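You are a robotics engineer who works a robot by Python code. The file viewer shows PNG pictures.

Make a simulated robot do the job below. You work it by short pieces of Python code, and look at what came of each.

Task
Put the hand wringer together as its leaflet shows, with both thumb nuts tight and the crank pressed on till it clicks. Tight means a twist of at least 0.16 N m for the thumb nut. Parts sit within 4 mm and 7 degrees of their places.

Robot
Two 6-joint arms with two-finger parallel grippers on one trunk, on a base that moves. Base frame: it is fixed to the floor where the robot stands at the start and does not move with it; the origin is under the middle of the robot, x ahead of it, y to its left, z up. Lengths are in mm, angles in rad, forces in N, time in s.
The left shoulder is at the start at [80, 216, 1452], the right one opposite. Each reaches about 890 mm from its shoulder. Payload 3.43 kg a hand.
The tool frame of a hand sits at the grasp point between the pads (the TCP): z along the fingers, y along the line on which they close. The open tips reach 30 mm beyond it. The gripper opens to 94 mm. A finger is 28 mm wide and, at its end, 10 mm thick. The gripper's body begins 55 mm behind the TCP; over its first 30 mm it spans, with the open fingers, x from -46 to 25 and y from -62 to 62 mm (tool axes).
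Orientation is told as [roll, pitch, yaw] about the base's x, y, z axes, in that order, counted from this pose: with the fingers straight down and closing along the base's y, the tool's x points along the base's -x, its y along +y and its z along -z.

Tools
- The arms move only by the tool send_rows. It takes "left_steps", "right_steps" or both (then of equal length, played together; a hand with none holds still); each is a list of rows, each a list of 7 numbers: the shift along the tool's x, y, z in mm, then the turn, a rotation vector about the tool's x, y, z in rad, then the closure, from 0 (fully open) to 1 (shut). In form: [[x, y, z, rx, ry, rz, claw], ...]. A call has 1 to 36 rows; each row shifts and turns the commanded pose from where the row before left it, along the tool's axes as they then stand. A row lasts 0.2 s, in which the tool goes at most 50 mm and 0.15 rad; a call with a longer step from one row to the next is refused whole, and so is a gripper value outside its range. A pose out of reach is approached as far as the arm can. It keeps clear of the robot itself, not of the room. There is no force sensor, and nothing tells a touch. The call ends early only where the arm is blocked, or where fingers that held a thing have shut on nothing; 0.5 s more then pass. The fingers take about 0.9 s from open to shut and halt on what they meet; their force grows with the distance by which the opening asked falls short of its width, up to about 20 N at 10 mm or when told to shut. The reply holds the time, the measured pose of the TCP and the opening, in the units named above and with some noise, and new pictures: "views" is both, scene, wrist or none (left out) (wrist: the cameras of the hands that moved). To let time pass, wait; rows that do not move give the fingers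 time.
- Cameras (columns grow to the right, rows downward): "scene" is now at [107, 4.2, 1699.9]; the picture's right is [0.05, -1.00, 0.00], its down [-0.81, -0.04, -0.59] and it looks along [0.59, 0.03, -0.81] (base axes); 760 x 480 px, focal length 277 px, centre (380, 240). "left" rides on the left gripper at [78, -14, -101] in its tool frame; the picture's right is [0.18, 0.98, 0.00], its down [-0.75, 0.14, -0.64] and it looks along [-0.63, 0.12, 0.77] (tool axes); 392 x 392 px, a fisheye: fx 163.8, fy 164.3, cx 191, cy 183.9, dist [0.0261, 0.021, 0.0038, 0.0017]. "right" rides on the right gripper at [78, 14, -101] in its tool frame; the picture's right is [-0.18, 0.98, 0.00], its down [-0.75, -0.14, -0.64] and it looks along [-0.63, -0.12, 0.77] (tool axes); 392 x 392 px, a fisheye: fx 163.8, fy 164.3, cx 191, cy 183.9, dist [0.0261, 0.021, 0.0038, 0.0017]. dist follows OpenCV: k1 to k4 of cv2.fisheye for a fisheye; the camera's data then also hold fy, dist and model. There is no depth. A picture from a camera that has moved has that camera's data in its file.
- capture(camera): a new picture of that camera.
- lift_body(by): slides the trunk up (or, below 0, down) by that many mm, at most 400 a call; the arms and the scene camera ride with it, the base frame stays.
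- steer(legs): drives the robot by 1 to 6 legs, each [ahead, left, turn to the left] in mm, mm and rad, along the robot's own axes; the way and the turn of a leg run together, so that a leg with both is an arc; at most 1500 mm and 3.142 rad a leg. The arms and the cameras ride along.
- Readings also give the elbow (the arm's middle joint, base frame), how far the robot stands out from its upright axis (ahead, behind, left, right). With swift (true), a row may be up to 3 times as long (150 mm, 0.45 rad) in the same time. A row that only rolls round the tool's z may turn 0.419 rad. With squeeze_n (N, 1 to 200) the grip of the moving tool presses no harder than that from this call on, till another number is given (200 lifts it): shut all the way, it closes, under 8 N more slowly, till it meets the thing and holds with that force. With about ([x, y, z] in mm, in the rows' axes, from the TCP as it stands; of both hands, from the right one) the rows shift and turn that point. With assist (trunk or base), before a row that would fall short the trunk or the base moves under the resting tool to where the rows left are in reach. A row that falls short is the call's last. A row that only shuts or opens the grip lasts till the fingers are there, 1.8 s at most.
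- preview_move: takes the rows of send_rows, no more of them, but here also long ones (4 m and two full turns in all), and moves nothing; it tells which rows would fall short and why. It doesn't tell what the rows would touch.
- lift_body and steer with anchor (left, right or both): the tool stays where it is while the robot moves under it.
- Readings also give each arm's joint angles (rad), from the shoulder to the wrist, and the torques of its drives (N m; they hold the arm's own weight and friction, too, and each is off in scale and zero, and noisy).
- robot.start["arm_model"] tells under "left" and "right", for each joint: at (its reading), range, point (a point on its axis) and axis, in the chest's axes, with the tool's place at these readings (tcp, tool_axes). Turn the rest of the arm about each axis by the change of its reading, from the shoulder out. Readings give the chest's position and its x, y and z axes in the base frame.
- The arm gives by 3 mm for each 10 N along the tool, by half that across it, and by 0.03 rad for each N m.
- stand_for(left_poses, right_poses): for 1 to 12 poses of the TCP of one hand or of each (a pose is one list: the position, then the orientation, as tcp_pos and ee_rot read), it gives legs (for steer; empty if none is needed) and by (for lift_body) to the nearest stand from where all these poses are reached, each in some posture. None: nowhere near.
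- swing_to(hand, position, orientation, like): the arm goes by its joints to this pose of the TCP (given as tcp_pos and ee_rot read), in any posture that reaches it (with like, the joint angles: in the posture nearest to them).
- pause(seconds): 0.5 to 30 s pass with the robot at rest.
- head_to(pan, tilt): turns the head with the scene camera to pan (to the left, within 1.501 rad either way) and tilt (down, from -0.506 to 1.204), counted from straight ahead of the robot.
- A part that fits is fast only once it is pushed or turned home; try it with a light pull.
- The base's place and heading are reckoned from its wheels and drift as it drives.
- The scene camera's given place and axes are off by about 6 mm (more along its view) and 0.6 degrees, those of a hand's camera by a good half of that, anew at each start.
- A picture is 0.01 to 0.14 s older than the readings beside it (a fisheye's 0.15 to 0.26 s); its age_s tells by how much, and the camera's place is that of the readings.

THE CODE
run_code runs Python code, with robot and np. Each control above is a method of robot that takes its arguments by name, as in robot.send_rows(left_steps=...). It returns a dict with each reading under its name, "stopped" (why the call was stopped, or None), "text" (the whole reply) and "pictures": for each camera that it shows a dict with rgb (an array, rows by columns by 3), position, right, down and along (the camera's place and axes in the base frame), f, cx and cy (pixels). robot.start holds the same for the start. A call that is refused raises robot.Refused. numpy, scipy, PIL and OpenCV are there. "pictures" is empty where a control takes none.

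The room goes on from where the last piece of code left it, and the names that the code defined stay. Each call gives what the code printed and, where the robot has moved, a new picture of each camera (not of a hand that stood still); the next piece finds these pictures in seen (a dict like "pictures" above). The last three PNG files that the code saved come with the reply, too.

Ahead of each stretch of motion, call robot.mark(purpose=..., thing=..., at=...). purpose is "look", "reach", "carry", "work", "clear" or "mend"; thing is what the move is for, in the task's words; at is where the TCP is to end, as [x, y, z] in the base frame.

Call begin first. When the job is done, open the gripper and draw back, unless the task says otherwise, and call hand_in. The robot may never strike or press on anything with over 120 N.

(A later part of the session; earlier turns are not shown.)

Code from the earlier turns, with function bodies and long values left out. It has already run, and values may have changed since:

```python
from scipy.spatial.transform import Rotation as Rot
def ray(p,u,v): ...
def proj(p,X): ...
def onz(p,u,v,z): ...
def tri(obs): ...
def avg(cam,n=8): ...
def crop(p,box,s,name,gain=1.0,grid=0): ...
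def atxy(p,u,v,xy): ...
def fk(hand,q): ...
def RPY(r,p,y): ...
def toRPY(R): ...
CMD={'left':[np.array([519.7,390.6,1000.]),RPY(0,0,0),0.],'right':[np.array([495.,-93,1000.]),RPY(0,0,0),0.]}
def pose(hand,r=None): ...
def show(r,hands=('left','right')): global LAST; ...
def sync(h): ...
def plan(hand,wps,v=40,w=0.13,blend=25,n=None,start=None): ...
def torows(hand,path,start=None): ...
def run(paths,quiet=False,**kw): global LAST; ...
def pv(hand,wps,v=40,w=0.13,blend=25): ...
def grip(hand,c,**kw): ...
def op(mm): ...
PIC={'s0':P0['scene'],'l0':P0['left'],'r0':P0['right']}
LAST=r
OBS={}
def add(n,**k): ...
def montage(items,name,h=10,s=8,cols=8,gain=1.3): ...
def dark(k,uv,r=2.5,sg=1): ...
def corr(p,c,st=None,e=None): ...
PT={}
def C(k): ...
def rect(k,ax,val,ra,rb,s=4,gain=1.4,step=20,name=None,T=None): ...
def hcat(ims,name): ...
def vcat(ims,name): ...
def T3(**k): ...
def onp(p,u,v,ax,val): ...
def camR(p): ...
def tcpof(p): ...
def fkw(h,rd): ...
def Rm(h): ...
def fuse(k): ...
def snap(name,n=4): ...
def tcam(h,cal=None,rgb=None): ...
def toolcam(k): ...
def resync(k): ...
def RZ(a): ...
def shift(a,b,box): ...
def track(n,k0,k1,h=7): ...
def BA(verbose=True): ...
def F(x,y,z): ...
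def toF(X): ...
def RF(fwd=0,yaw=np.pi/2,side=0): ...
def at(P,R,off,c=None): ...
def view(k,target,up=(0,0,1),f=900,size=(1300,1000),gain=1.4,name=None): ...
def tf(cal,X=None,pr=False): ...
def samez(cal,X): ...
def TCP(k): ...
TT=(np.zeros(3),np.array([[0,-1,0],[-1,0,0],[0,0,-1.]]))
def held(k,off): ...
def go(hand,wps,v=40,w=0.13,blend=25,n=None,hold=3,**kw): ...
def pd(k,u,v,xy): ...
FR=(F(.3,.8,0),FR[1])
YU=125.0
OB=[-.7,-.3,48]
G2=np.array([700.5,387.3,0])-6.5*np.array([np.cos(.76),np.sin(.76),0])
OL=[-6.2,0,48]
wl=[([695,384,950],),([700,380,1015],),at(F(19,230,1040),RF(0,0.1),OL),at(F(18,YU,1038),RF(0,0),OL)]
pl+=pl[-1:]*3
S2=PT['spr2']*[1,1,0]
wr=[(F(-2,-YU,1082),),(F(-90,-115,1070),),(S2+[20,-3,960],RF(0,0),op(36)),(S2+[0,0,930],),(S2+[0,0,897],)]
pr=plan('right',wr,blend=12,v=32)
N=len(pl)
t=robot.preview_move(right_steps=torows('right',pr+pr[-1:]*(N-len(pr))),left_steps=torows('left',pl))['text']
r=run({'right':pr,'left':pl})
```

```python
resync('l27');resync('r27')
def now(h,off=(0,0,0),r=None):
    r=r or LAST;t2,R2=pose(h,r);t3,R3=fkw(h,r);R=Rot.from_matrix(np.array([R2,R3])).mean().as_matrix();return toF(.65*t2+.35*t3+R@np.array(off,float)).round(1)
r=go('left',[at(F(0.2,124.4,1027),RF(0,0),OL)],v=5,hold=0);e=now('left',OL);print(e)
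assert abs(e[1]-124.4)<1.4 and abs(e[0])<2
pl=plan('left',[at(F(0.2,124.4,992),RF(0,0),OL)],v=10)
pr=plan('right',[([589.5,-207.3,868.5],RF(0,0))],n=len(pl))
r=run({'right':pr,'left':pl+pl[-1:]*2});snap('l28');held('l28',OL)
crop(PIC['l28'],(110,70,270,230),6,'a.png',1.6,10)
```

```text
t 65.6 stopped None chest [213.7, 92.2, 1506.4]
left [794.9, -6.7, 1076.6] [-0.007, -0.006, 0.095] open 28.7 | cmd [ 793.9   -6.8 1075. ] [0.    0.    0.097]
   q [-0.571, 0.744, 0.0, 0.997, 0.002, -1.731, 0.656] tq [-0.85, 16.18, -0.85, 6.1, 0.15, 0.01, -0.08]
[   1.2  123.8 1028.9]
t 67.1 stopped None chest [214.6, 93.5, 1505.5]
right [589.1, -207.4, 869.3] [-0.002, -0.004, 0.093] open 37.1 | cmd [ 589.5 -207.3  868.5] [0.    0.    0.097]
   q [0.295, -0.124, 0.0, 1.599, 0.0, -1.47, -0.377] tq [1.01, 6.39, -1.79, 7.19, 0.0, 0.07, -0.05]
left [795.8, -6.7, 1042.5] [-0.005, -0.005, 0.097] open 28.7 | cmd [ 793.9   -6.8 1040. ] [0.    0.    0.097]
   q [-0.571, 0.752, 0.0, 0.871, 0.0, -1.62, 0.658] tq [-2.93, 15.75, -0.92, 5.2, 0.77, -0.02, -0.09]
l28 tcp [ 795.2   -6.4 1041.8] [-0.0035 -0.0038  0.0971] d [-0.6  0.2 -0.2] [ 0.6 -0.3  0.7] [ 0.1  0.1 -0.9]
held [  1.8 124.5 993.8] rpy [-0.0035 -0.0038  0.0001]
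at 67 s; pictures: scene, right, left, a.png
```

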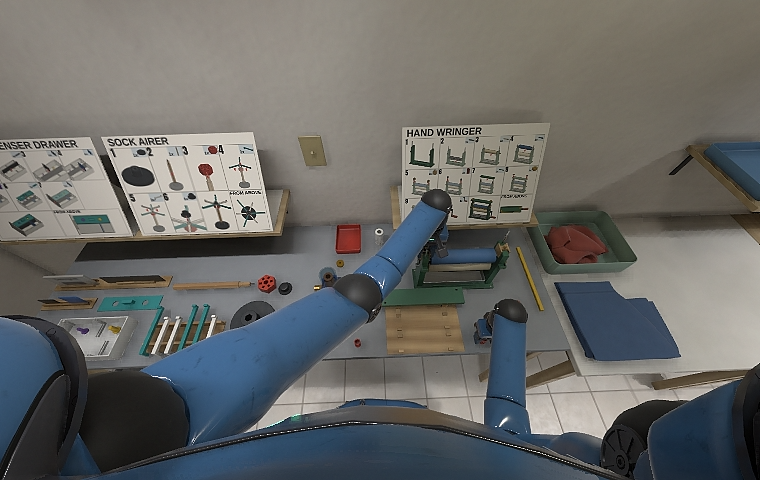

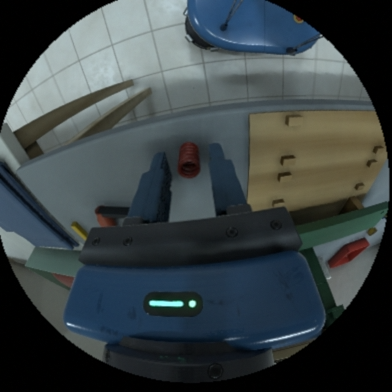

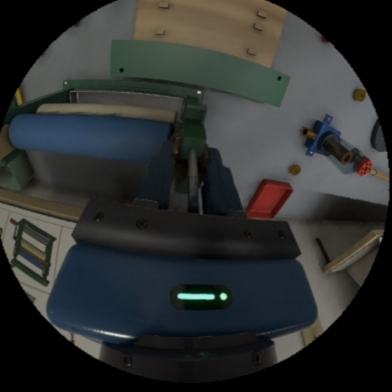

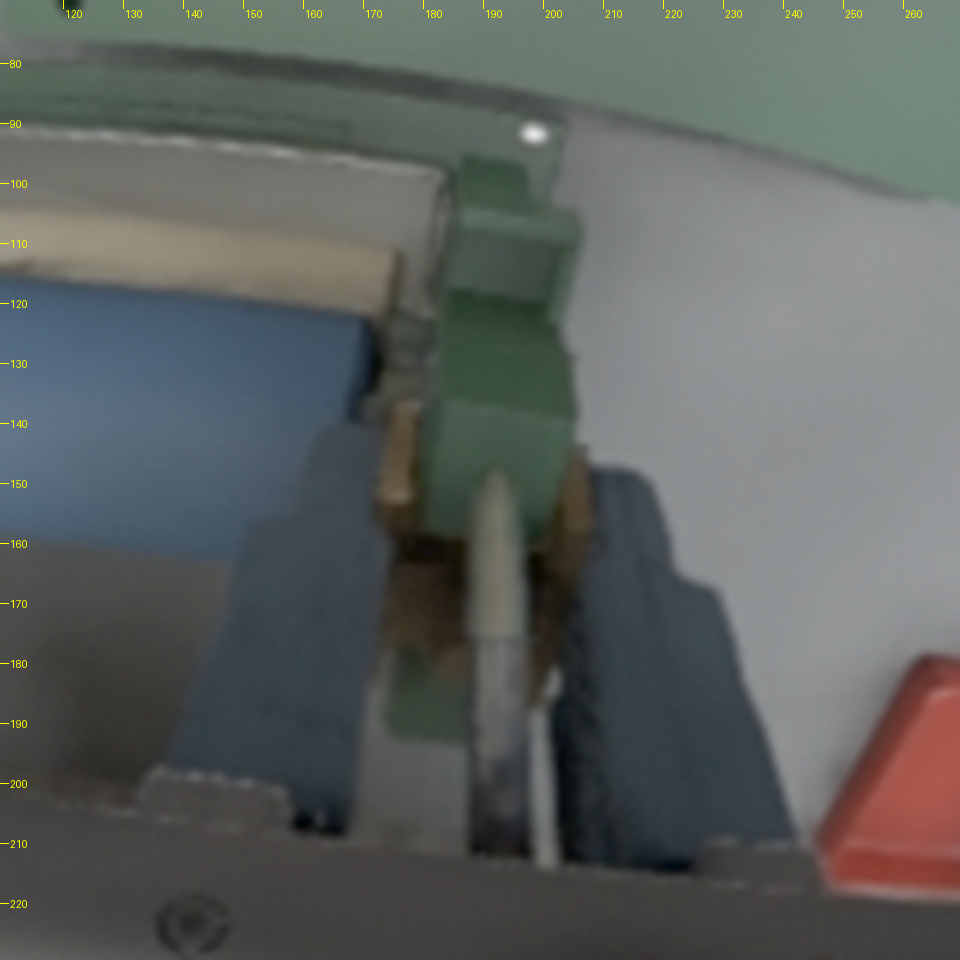

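```python
robot.mark(purpose='reach',thing='spring',at=[589.5,-207.3,869])
r=run({'left':[(CMD['left'][0],CMD['left'][1],op(40))],'right':[(CMD['right'][0],CMD['right'][1],1)]})
snap('r29');snap('l29');resync('r29');resync('l29')
assert 15<r['right_opening']<23 and r['left_opening']>36
OS=[0,0,TCP('r29')[0][2]-822.3];print(OS)
wr=[([590,-208,905],),(F(-75,-122,1080),),at(F(-35,-125.3,1050),RF(0,0),OS),at(F(0,-125.3,1047),RF(0,0),OS)]
pr=plan('right',wr,blend=12,v=32);pr+=pr[-1:]*3
S1=PT['spr1']*[1,1,0]
wl=[(F(-5,YU,1085),),(F(-70,YU+1,1085),),(S1+[20,-15,965],RF(0,0),op(37)),(S1+[0,0,930],),(S1+[0,0,897],)]
pl=plan('left',wl,blend=12,v=36);pl+=pl[-1:]*3
N=max(len(pl),len(pr));t=robot.preview_move(right_steps=torows('right',pr+pr[-1:]*(N-len(pr))),left_steps=torows('left',pl+pl[-1:]*(N-len(pl))))['text'];print(t)
assert t.startswith('every')
robot.mark(purpose='carry',thing='spring',at=[float(x) for x in F(0,-YU,1073)])
r=run({'right':pr,'left':pl});snap('r30');snap('l30');snap('s30');held('r30',OS)
hcat([crop(PIC['r29'],(150,110,230,210),7,None,1.6,10),crop(PIC['r30'],(150,110,230,210),7,None,1.6,10)],'a.png')
hcat([rect('l30','z',853.5,(525,585),(165,225),step=5,s=8),rect(toolcam('r30'),'z',-(OS[2]-31.3),(-30,30),(-40,30),T=TT,step=5,s=8,gain=1.8)],'b.png')
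hcat([rect('r30','z',1026,(-40,40),(-155,-95),T=FR,step=5,s=9),rect('r30','z',1047,(-40,40),(-155,-95),T=FR,step=5,s=9)],'c.png')
```

```text
t 68.2 stopped None chest [214.7, 92.3, 1506.5]
left [793.7, -8.7, 1040.6] [-0.003, -0.003, 0.097] open 39.4 | cmd [ 793.9   -6.8 1040. ] [0.    0.    0.097]
   q [-0.572, 0.752, 0.0, 0.871, 0.0, -1.62, 0.66] tq [-0.66, 15.99, -0.75, 5.73, 0.08, -0.13, -0.05]
right [587.6, -208.3, 869.7] [-0.002, -0.004, 0.093] open 18.9 | cmd [ 589.5 -207.3  868.5] [0.    0.    0.097]
   q [0.295, -0.127, 0.0, 1.599, 0.0, -1.468, -0.377] tq [0.99, 7.17, -1.85, 6.68, 0.02, 0.16, -0.01]
r29 tcp [ 588.  -207.9  868.8] [-0.0017 -0.0037  0.0923] d [ 0.3  0.4 -1.2] [-0.4 -0.4  0.9] [ 0.2 -0.1  0.6]
l29 tcp [ 794.5   -8.4 1041.1] [-0.0023 -0.0028  0.097 ] d [0.5 0.  0.2] [-0.8 -0.3 -0.5] [0.6 0.4 0.7]
[0, 0, np.float64(46.49506622797378)]
every row is in reach
t 71.9 stopped None chest [214.4, 92.2, 1506.5]
right [822.8, -254.9, 1092.9] [-0.001, -0.002, 0.101] open 18.9 | cmd [ 824.  -254.8 1093.5] [0.    0.    0.097]
   q [0.258, 0.59, 0.0, 1.326, 0.0, -1.913, -0.347] tq [1.22, 19.23, -2.05, 7.37, 0.03, 0.15, -0.02]
left [556.1, 196.5, 897.0] [-0.006, -0.005, 0.097] open 36.4 | cmd [555.9 196.  897. ] [0.    0.    0.097]
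   q [-0.412, -0.187, 0.0, 1.744, 0.002, -1.552, 0.497] tq [-0.42, 5.21, -0.94, 5.46, 0.06, -0.02, -0.15]
r30 tcp [ 823.5 -255.2 1093.7] [-0.001  -0.0024  0.1008] d [0.4 0.2 0.7] [-0.7  0.3 -0.8] [ 0.5 -1.   0.1]
l30 tcp [555.9 196.4 897. ] [-0.0048 -0.0044  0.0961] d [-0.3  0.2 -0.2] [0.2 0.1 0. ] [ 0.1 -0.5  0.4]
held [  -0.5 -125.7 1047.2] rpy [-0.001  -0.0024  0.0038]
at 72 s; pictures: scene, right, left, a.png, b.png, c.png
```

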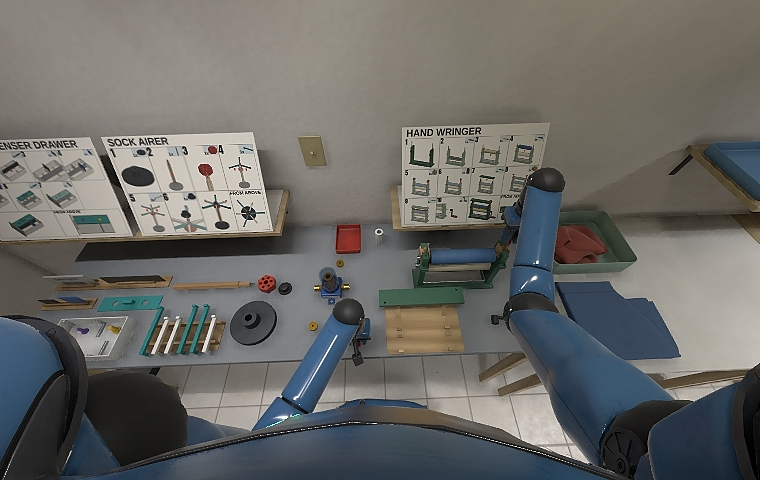

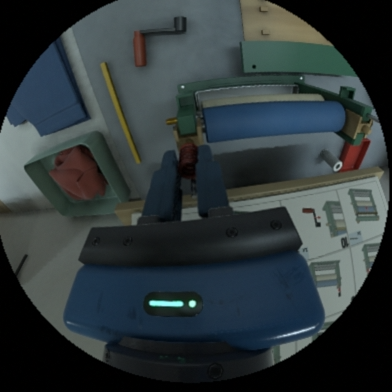

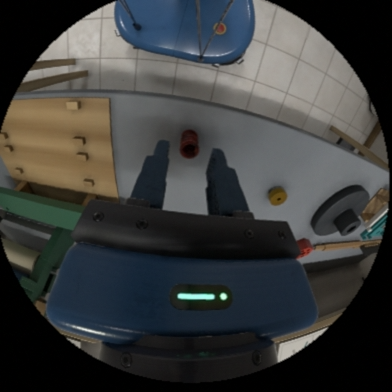

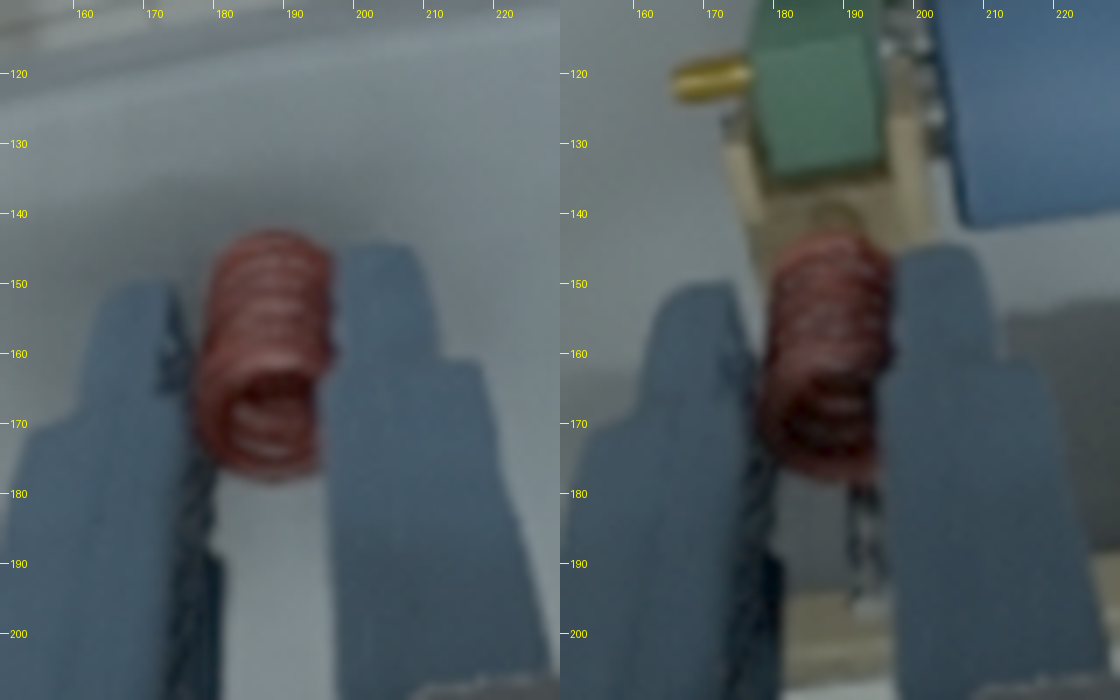

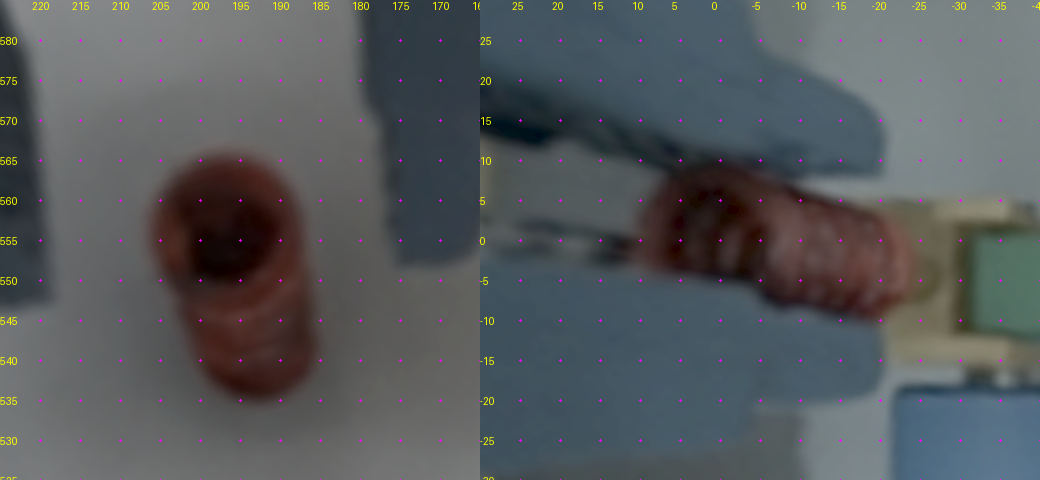

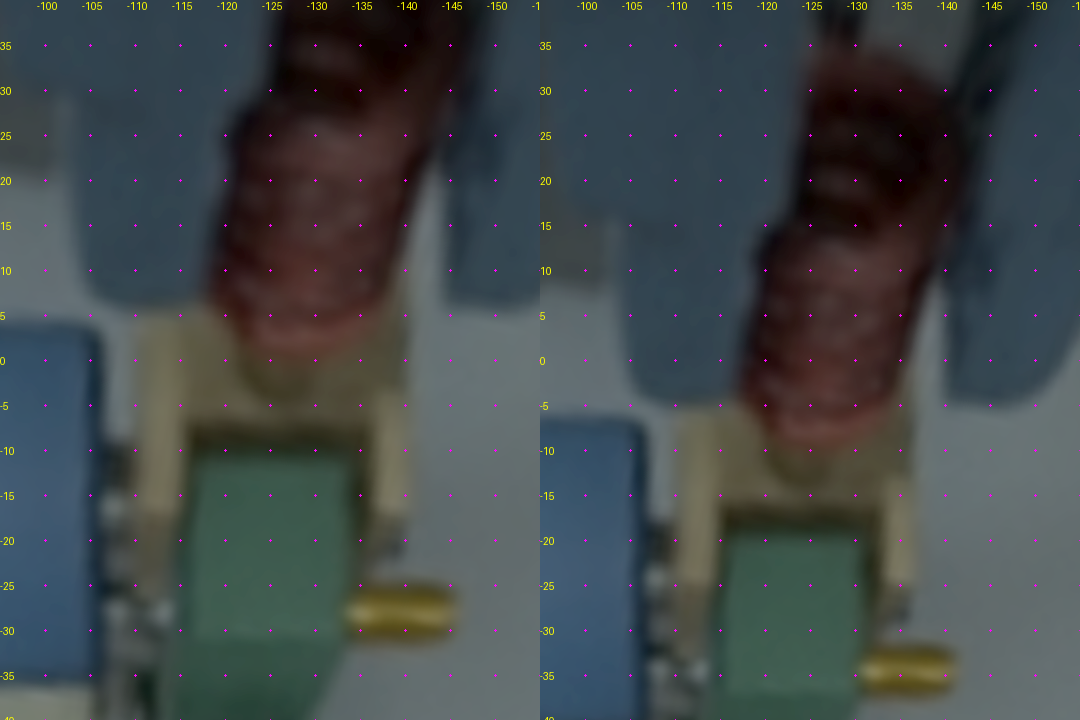

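```python
resync('r30');resync('l30')
pr=plan('right',[at(F(0.2,-125.7,1026),RF(0,0),OS)],v=8)
pl=plan('left',[([556.1,196.4,868.5],RF(0,0))],n=len(pr))
r=run({'right':pr+pr[-1:]*2,'left':pl});snap('r31');held('r31',OS);print(now('left'))
hcat([crop(PIC['r30'],(150,110,230,210),7,None,1.6,10),crop(PIC['r31'],(150,110,230,210),7,None,1.6,10)],'a.png')
```

```text
t 73.3 stopped None chest [213.1, 93.5, 1507.2]
right [825.0, -256.9, 1074.5] [-0.001, -0.004, 0.101] open 18.9 | cmd [ 824.3 -255.2 1072.5] [0.    0.    0.097]
   q [0.257, 0.583, 0.0, 1.281, 0.0, -1.861, -0.347] tq [0.78, 16.32, -1.88, 4.87, 0.11, 0.31, 0.0]
left [554.3, 196.5, 868.0] [0.004, 0.006, 0.096] open 36.4 | cmd [556.1 196.4 868.5] [0.    0.    0.097]
   q [-0.417, -0.168, 0.0, 1.635, -0.002, -1.473, 0.503] tq [-1.08, 5.25, -0.88, 5.82, 0.07, -0.22, -0.11]
r31 tcp [ 825.  -255.4 1075.2] [-0.0006 -0.003   0.1012] d [ 0.3  1.3 -0.3] [-0.  -1.5 -0.7] [-0.6  0.5  1.9]
held [   1.1 -126.  1028.7] rpy [-0.0006 -0.003   0.0042]
[-224.7  350.   868.5]
at 73 s; pictures: scene, right, left, a.png
```

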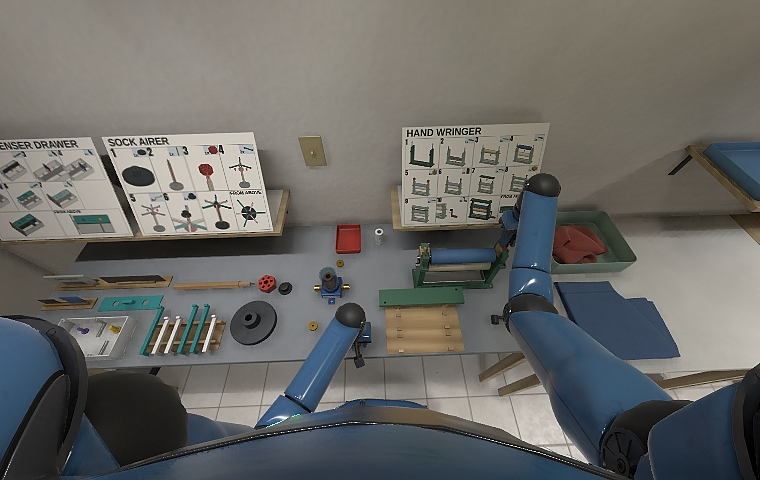

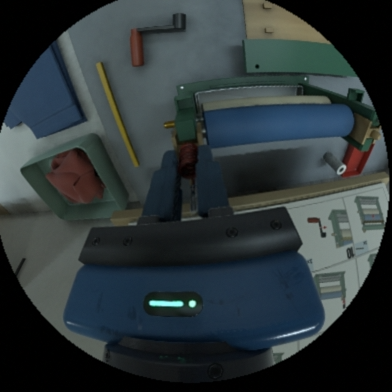

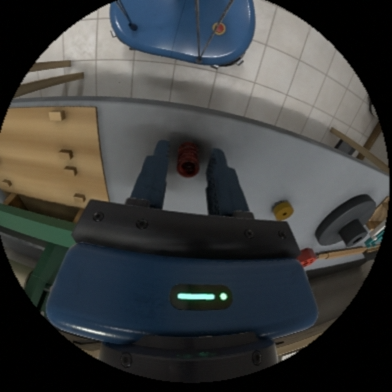

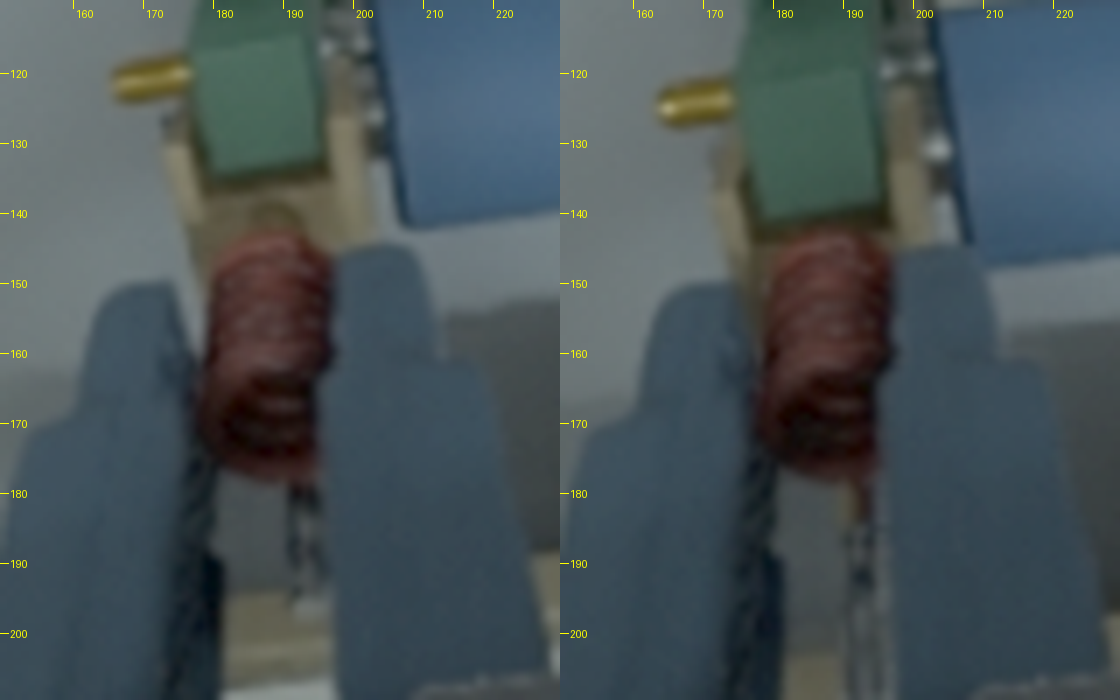

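```python
robot.mark(purpose='reach',thing='spring',at=[556,196.4,868.5])
r=run({'left':[(CMD['left'][0],CMD['left'][1],1)],'right':[(CMD['right'][0],CMD['right'][1],op(36))]})
snap('r32');snap('l32');resync('r32');resync('l32')
assert 15<r['left_opening']<23
OS=[-1,0,TCP('l32')[0][2]-822.3];print(OS)
wl=[([557,196,905],),at(F(-40,260,1010),RF(0,0),OS),at(F(12,185,1052),RF(0,0),OS),at(F(11,YU,1052),RF(0,0),OS)]
pl=plan('left',wl,blend=15);pl+=plan('left',[at(F(0.5,124.5,1048),RF(0,0),OS)],v=14,start=pl[-1]);pl+=pl[-1:]*3
t=robot.preview_move(left_steps=torows('left',pl))['text'];print(t)
assert t.startswith('every')
robot.mark(purpose='carry',thing='spring',at=[float(x) for x in F(0,YU,1074)])
r=run({'left':pl});snap('r33');snap('l33');snap('s33');held('l33',OS)
hcat([crop(PIC['r32'],(150,110,230,210),7,None,1.6,10),crop(PIC['l33'],(150,110,230,210),7,None,1.6,10)],'a.png')
hcat([rect('r33','y',125,(980,1110),(-60,60),T=FR,step=5,s=5),rect(toolcam('l33'),'z',-(OS[2]-31.3),(-30,30),(-40,30),T=TT,step=5,s=8,gain=1.8)],'b.png')
hcat([rect('l33','z',1027,(-40,40),(95,155),T=FR,step=5,s=9,gain=1.8),rect('l33','z',1048,(-40,40),(95,155),T=FR,step=5,s=9,gain=1.8)],'c.png')
```

```text
t 74.1 stopped None chest [215.2, 91.3, 1506.6]
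left [554.8, 196.3, 867.7] [0.006, 0.006, 0.096] open 17.9 | cmd [556.1 196.4 868.5] [0.    0.    0.097]
   q [-0.417, -0.169, 0.0, 1.637, -0.002, -1.473, 0.503] tq [-1.01, 4.8, -0.83, 5.12, 0.01, -0.09, -0.15]
right [825.3, -255.2, 1071.0] [0.003, 0.004, 0.095] open 36.0 | cmd [ 824.3 -255.2 1072.5] [0.    0.    0.097]
   q [0.257, 0.583, 0.0, 1.271, 0.0, -1.857, -0.34] tq [0.97, 18.91, -1.84, 7.24, -0.01, 0.13, -0.03]
r32 tcp [ 825.4 -255.3 1071.7] [0.0023 0.0039 0.0942] d [0.2 0.6 0.3] [-0.1  0.1 -0.7] [-0.  -1.3  0.7]
l32 tcp [554.8 196.5 868.2] [0.0046 0.0048 0.0957] d [-0.5  0.9  0.2] [-0.  -0.2 -0.5] [ 1.  -1.6  0.6]
[-1, 0, np.float64(45.89445360066634)]
every row is in reach
t 78.0 stopped None chest [215.0, 91.7, 1506.7]
left [800.8, -5.9, 1093.3] [-0.004, -0.001, 0.096] open 17.9 | cmd [ 799.3   -6.2 1093.9] [0.    0.    0.097]
   q [-0.564, 0.77, 0.0, 1.004, 0.002, -1.768, 0.649] tq [-0.2, 16.52, -0.95, 5.21, 0.09, -0.07, -0.13]
r33 tcp [ 825.3 -255.  1072.1] [0.0015 0.0031 0.0942] d [0.1 0.6 0.3] [-0.1  0.  -0.7] [ 0.  -1.3  0.9]
l33 tcp [ 801.4   -5.7 1093.6] [-0.0043 -0.002   0.0957] d [ 0.6  0.9 -0.4] [-0.6 -0.2 -0.3] [-0.1 -1.4  1.5]
held [   2.7  124.6 1047.8] rpy [-0.0043 -0.002  -0.0013]
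at 78 s; pictures: scene, right, left, a.png, b.png, c.png
```

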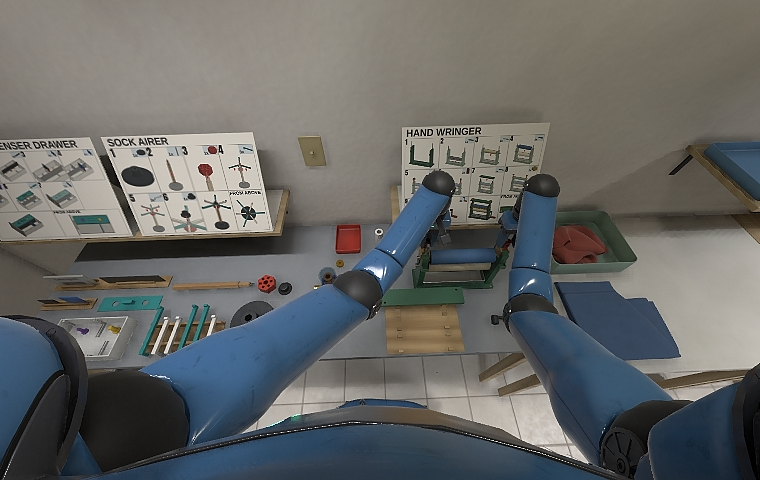

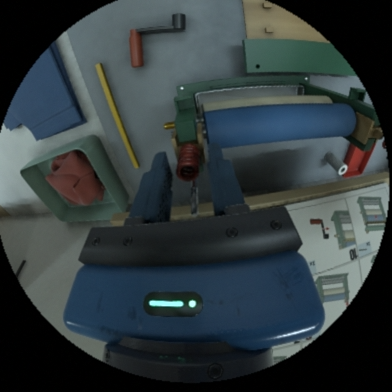

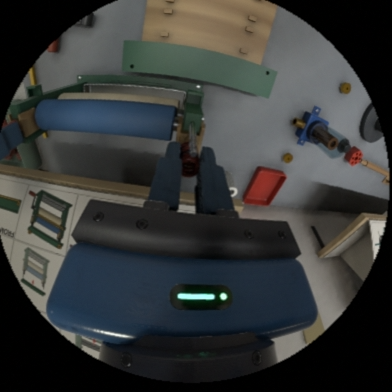

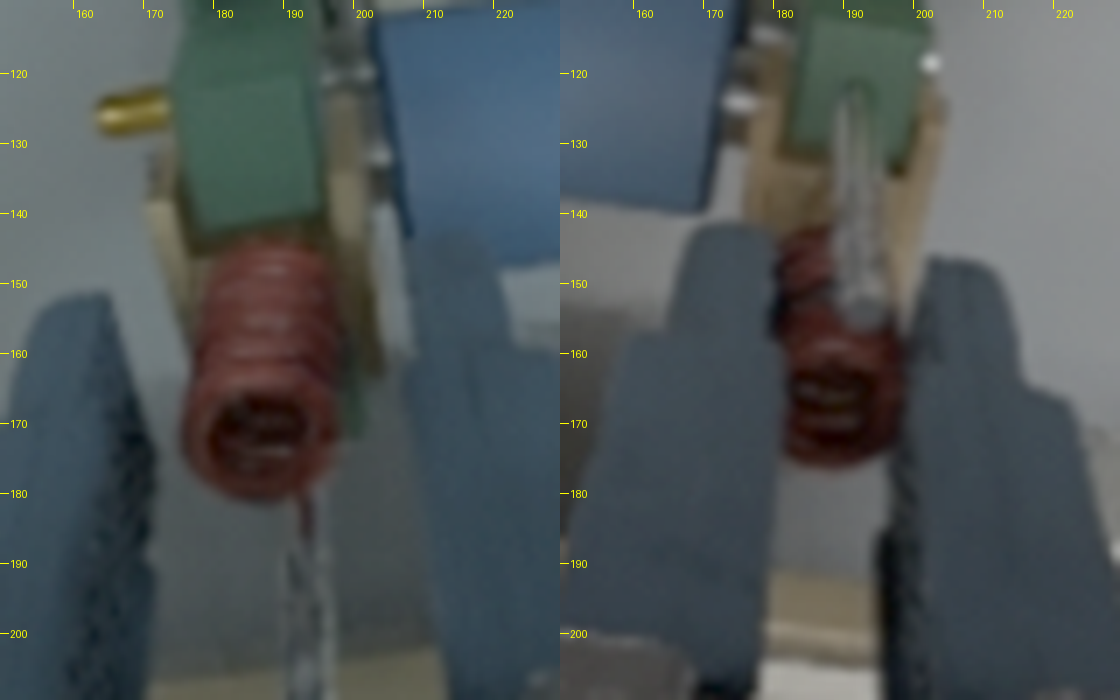

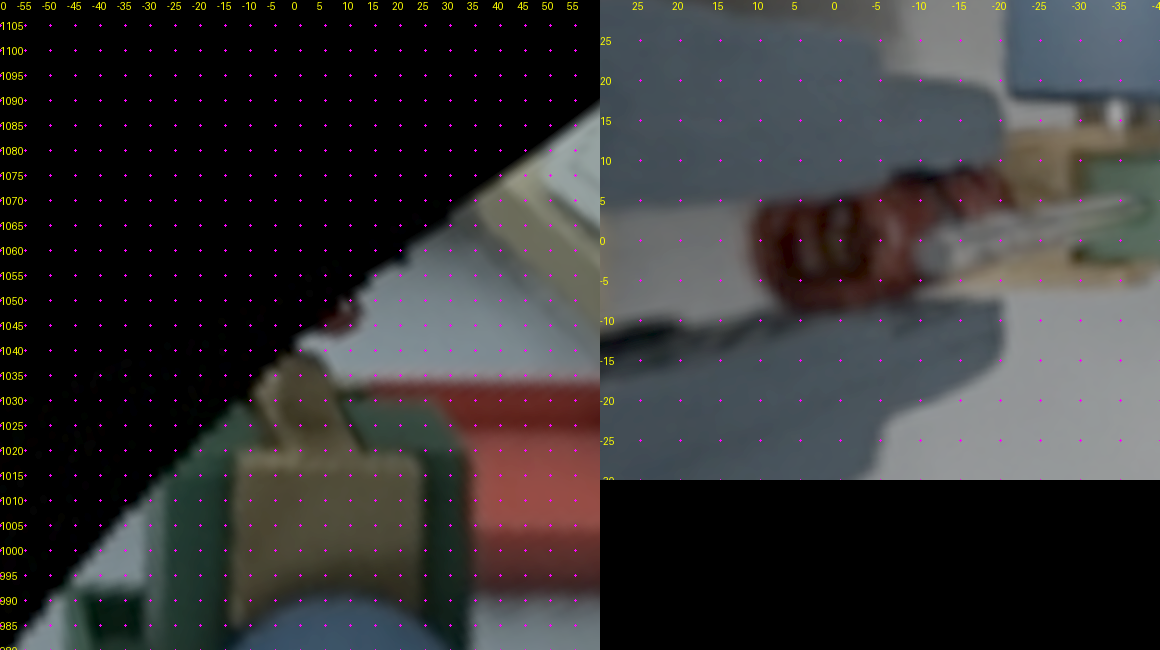

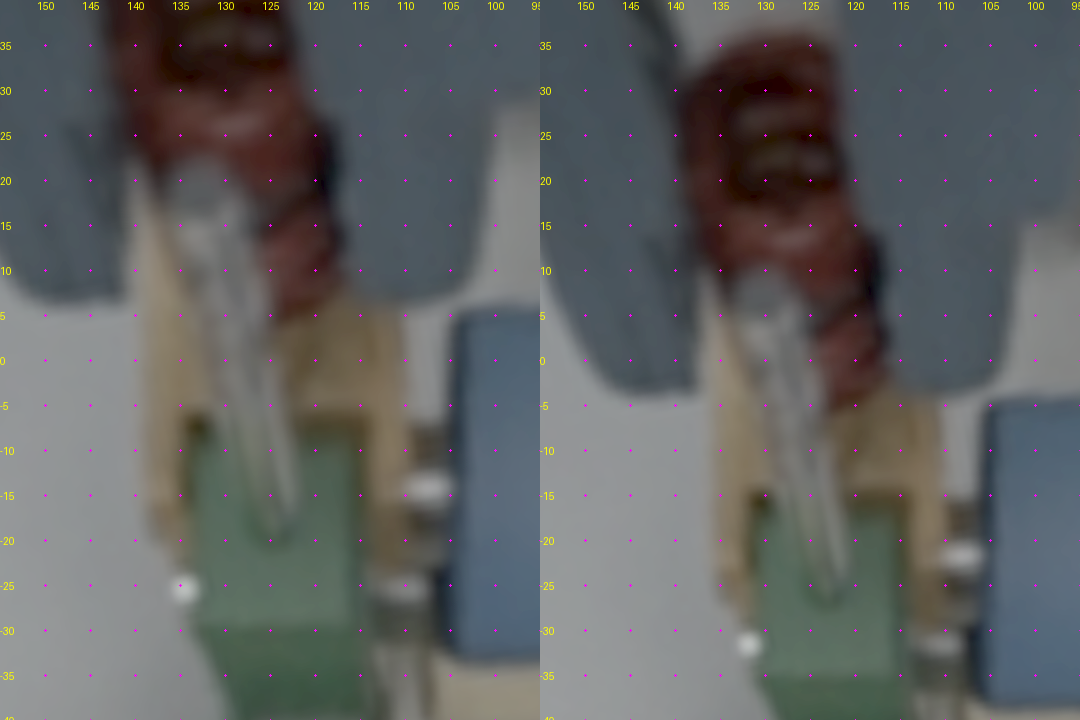

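```python
resync('l33')
r=go('left',[at(F(0.2,124.2,1043),RF(0,0),OS),at(F(0.2,124.2,1027),RF(0,0),OS)],v=6,blend=1,hold=2);snap('l34');held('l34',OS)
if now('left',OS)[2]<1030:
    robot.mark(purpose='clear',thing='spring',at=[float(x) for x in F(0,YU,1110)])
    r=grip('left',op(38));snap('l35')
    hcat([crop(PIC['l34'],(150,110,230,210),7,None,1.6,10),crop(PIC['l35'],(150,110,230,210),7,None,1.6,10)],'a.png')
for k in ['l27','l33']:
    for n,rr,sg in [('barR',3,1),('barL',3,1),('scrFR',3,-1),('scrFL',3,-1),('nut1',2,1)]: OBS[n][k]=dark(k,proj(C(k),PT[n]),rr,sg)
add('studL',l33=(193.1,154.1),l27=(188,172));add('studR',r30=(193.8,195.9))
for n,rr,sg in [('barR',3.5,1),('scrFR',3,-1),('scrFL',3,-1),('cart',3,1)]: OBS[n]['r30']=dark('r30',proj(C('r30'),PT[n]),rr,sg)
BA(['studL','studR','barL','barR','nut1','nut2','scrFL','scrFR'])
vcat([rect(k,'z',870,(-130,-40),(-30,290),T=FR,step=10,s=4.5) for k in ['l27','r13','r11']]+[rect('r11','x',-115,(820,890),(-30,290),T=FR,step=10,s=4.5,gain=2)],'b.png')
montage([(n,k,uv) for n in ['studL','studR','barL'] for k,uv in OBS[n].items() if k[0]!='s'],'c.png',gain=1.7)
```

```text
t 79.7 stopped None chest [213.4, 93.5, 1505.9]
left [797.6, -6.3, 1072.9] [0.004, -0.002, 0.105] open 17.9 | cmd [ 799.1   -6.5 1072.9] [0.    0.    0.097]
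   q [-0.567, 0.763, 0.0, 0.953, -0.003, -1.716, 0.661] tq [-0.41, 15.92, -0.97, 5.68, -0.03, -0.18, -0.09]
l34 tcp [ 797.5   -5.9 1073.8] [ 0.0039 -0.0019  0.1047] d [-0.3 -0.1  0.7] [ 0.1 -0.4 -0.9] [0.4 1.  0.2]
held [  -1.2  125.2 1027.9] rpy [ 0.0039 -0.0019  0.0077]
t 80.5 stopped None chest [213.8, 93.5, 1505.9]
left [799.3, -5.5, 1073.0] [0.004, -0.002, 0.105] open 37.8 | cmd [ 799.1   -6.5 1072.9] [0.    0.    0.097]
   q [-0.567, 0.764, 0.0, 0.949, -0.003, -1.714, 0.661] tq [-0.95, 16.43, -0.83, 5.8, 0.07, -0.11, -0.07]
l35 tcp [ 798.9   -5.8 1072.9] [ 0.0036 -0.001   0.1052] d [-0.1 -0.8 -0.2] [0.4 0.3 0.1] [-0.7  0.9  0.3]
scene [-1.   0.5 -4.9] [-0.0169 -0.0053  0.01  ] sd [1.7 1.8 1.2] [0.0018 0.0017 0.0009]
left [1.  1.7 1.6] [-0.0011  0.0033  0.0079] sd [0.1 0.7 0.8] [0.0012 0.0009 0.0008]
right [ 1.8 -1.9  1.3] [-0.0063  0.0058 -0.0009] sd [0.2 0.7 0.8] [0.001  0.0009 0.0007]
{0: array([4.4483, 0.6767, 0.0019])} cost 236.7 dof 340
nut1 [604.  351.8 837.1] F [-160.2  499.7  837.1] [0.3 0.3 1.1] {}
nut2 [850.7 295.5 837.2] F [ 79.8 419.8 837.2] [0.5 0.3 1.1] {}
barL [685.  113.4 870.9] F [-102.7  254.6  870.9] [0.3 0.3 1.1] {}
barR [ 746.  -131.6  870.7] F [-65.7   4.8 870.7] [0.2 0.2 1.1] {}
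studL [ 781.4   -7.7 1092.1] F [ -18.5  124.8 1092.1] [0.4 0.3 1.2] {'r2': 0.7}
scrFL [760.8   0.1 831.1] F [-38.2 134.5 831.1] [0.3 0.4 1.1] {}
scrFR [ 786.  -267.3  831.3] F [ -39.1 -134.1  831.3] [0.3 0.3 1.2] {}
RtopOF [ 794.9 -265.7 1024.7] F [ -30.  -133.4 1024.7] [0.5 0.3 1.5] {'r24': 1.4}
studR [ 841.7 -252.2 1092.3] F [  17.9 -124.4 1092.3] [0.6 0.3 1.2] {'s1': 1.0}
at 81 s; pictures: scene, left, a.png, b.png, c.png
```

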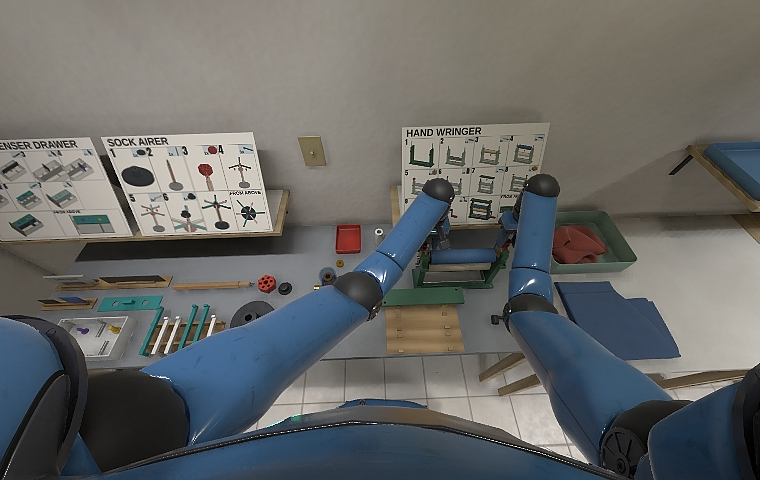

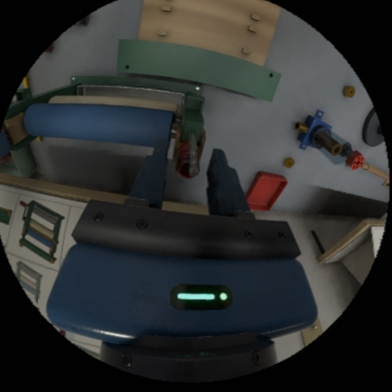

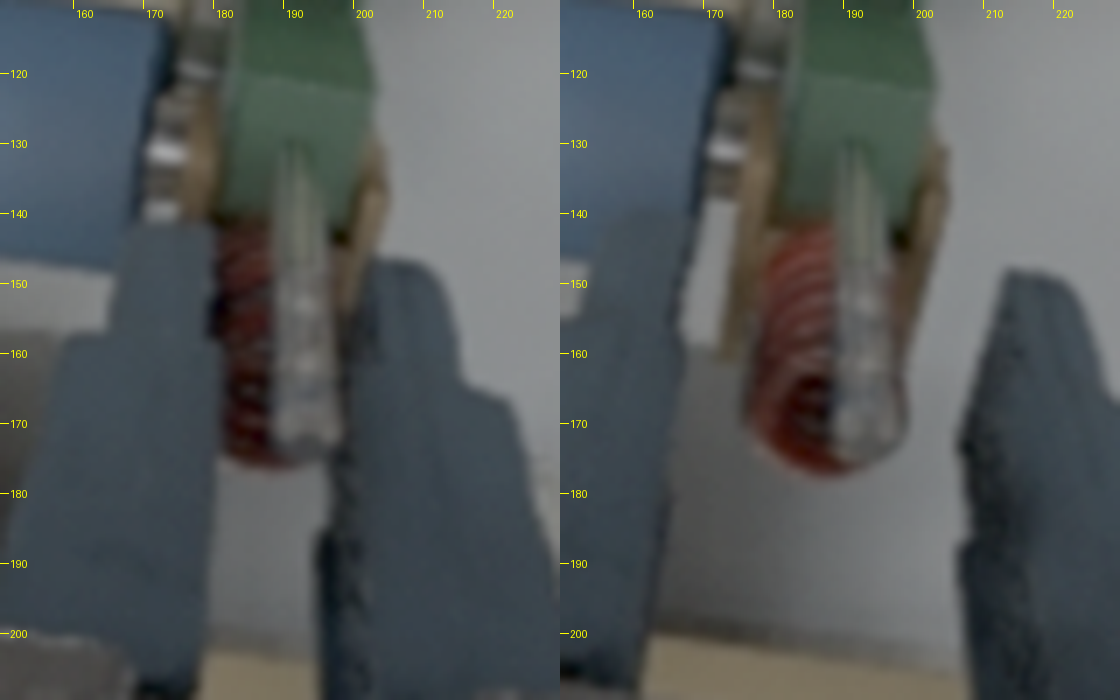

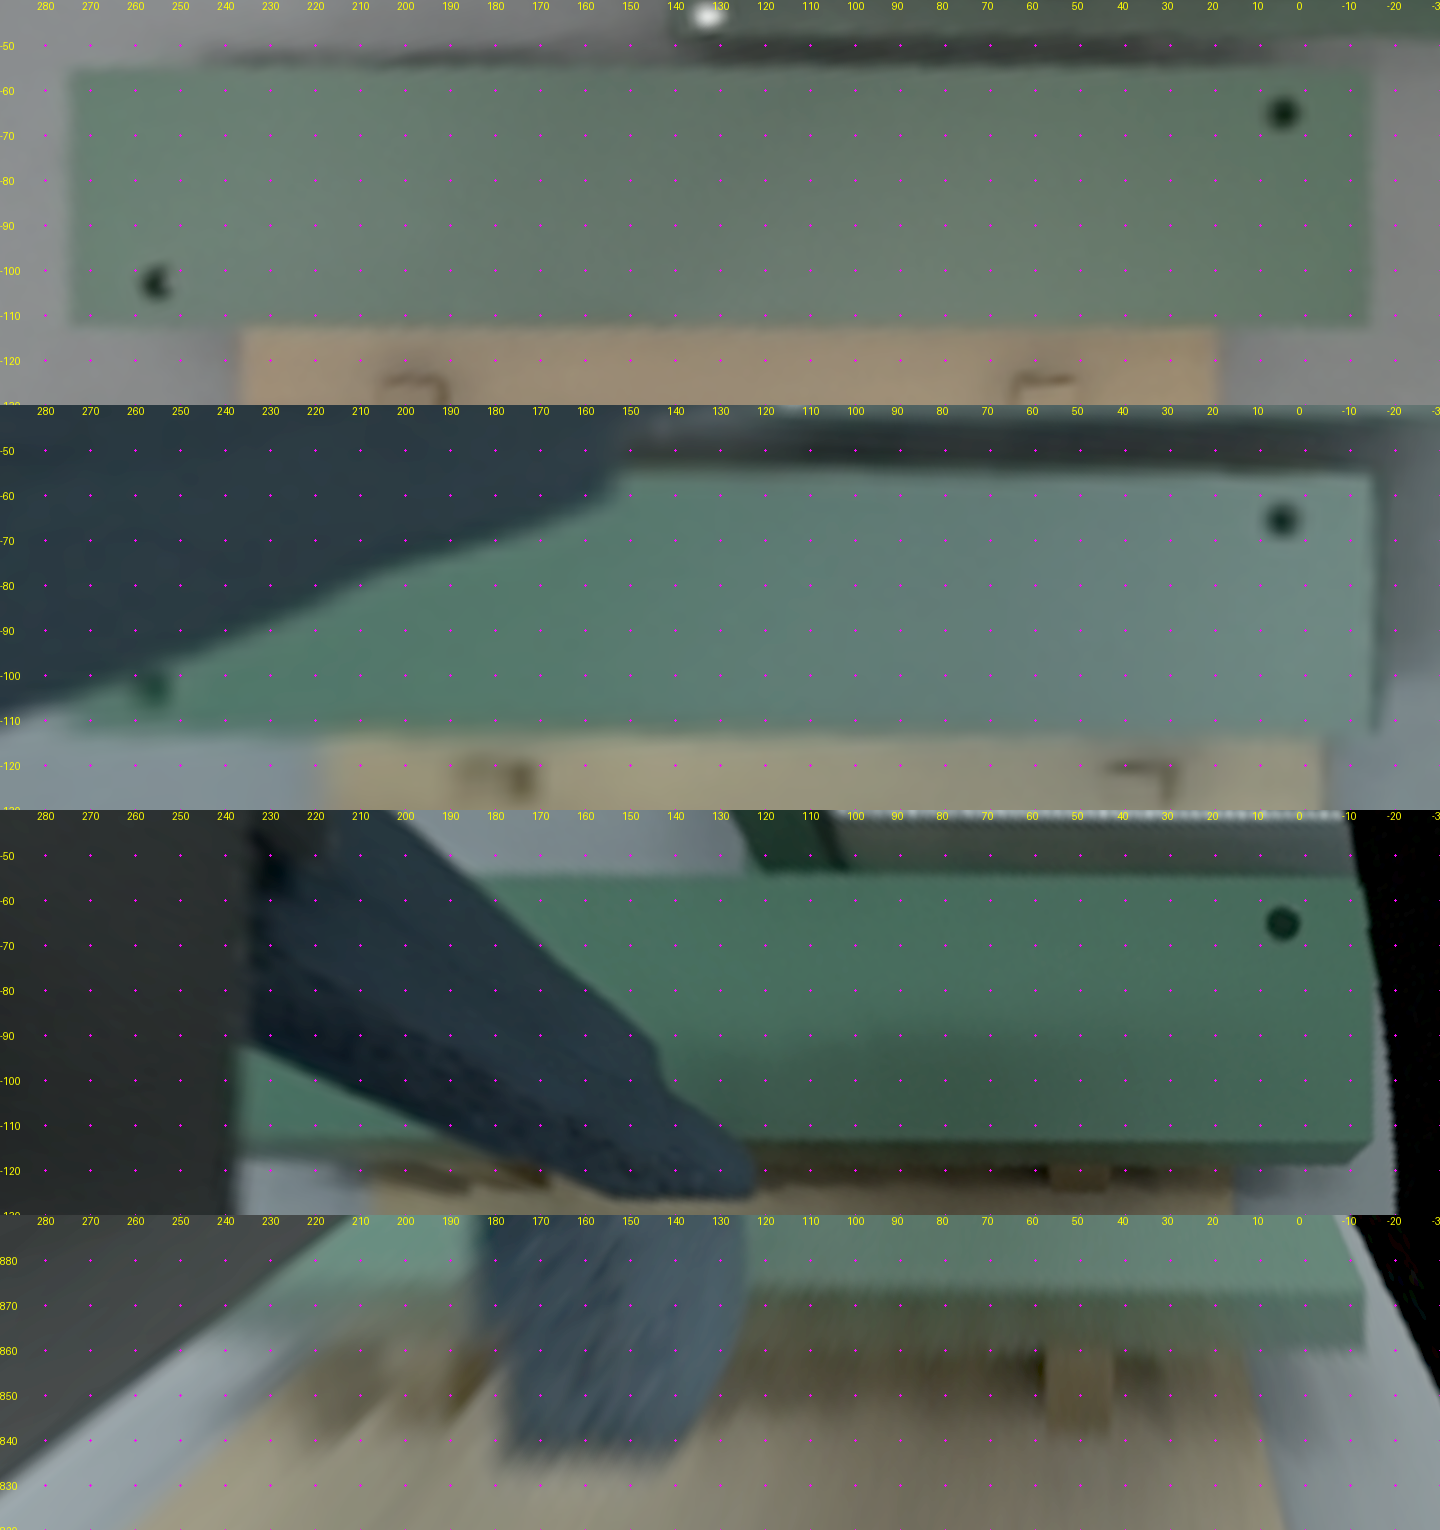

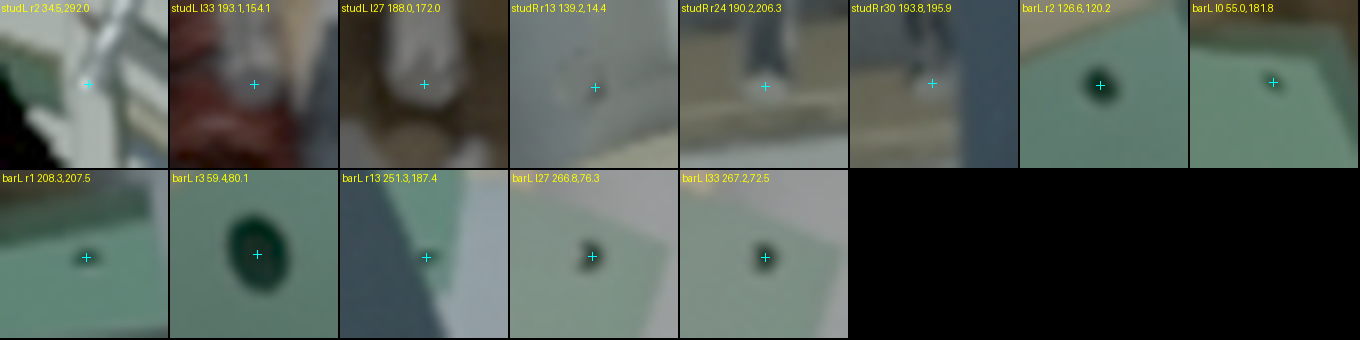

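```python
resync('l35');resync('r33')
pl=plan('left',[(F(0,125,1132),),(F(27,190,1135),RF(0,np.pi/4))],v=30,blend=8)
wr=[(F(0,-125.5,1102),),(F(-60,-120,1085),RF(0.02,.1)),(F(-120,-50,1020),RF(0,.9),op(70)),(F(-95,80,950),RF(0)),(F(-84.2,82,908),)]
pr=plan('right',wr,blend=12,v=36);pr+=pr[-1:]*3
N=max(len(pl),len(pr));t=robot.preview_move(right_steps=torows('right',pr+pr[-1:]*(N-len(pr))),left_steps=torows('left',pl+pl[-1:]*(N-len(pl))))['text'];print(t)
assert t.startswith('every')
robot.mark(purpose='reach',thing='top bar',at=[float(x) for x in F(-84.2,82,867)])
r=run({'right':pr,'left':pl});snap('r36');snap('l36');snap('s36');held('r36',[0,0,0])
rect('r36','z',870.7,(-130,-30),(-30,200),T=FR,step=10,s=5,name='a.png')
hcat([rect('l36','z',1092,(-50,30),(90,160),T=FR,step=5,s=8,gain=1.6),rect('l36','z',1059,(-50,30),(90,160),T=FR,step=5,s=8,gain=1.6)],'b.png')
```

```text
every row is in reach
t 84.7 stopped None chest [213.4, 93.6, 1505.9]
right [720.1, -56.0, 907.8] [0.0, 0.002, 1.674] open 70.0 | cmd [720.1 -56.6 908. ] [0.    0.    1.668]
   q [-0.145, 0.216, 0.0, 1.323, -0.002, -1.541, -1.517] tq [1.06, 13.39, -1.92, 7.19, 0.0, 0.11, -0.01]
left [820.7, 61.8, 1134.9] [0.001, 0.006, 0.874] open 37.8 | cmd [ 820.4   61.6 1135. ] [0.    0.    0.882]
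   q [-0.445, 0.747, 0.0, 1.176, 0.005, -1.927, 1.312] tq [-0.93, 15.66, -0.71, 5.66, 0.1, -0.12, -0.11]
r36 tcp [720.3 -55.7 908.1] [0.001  0.0019 1.6732] d [0.4 0.  0.4] [-0.2 -0.3 -0.3] [-0.4  0.5 -0.2]
l36 tcp [ 820.6   62.4 1135.4] [0.0015 0.0056 0.8752] d [0.3 0.1 0.7] [ 0.1 -0.6 -0.5] [-1.   1.  -0.3]
held [-84.   82.9 908.1] rpy [0.001  0.0019 1.5762]
at 85 s; pictures: scene, right, left, a.png, b.png
```

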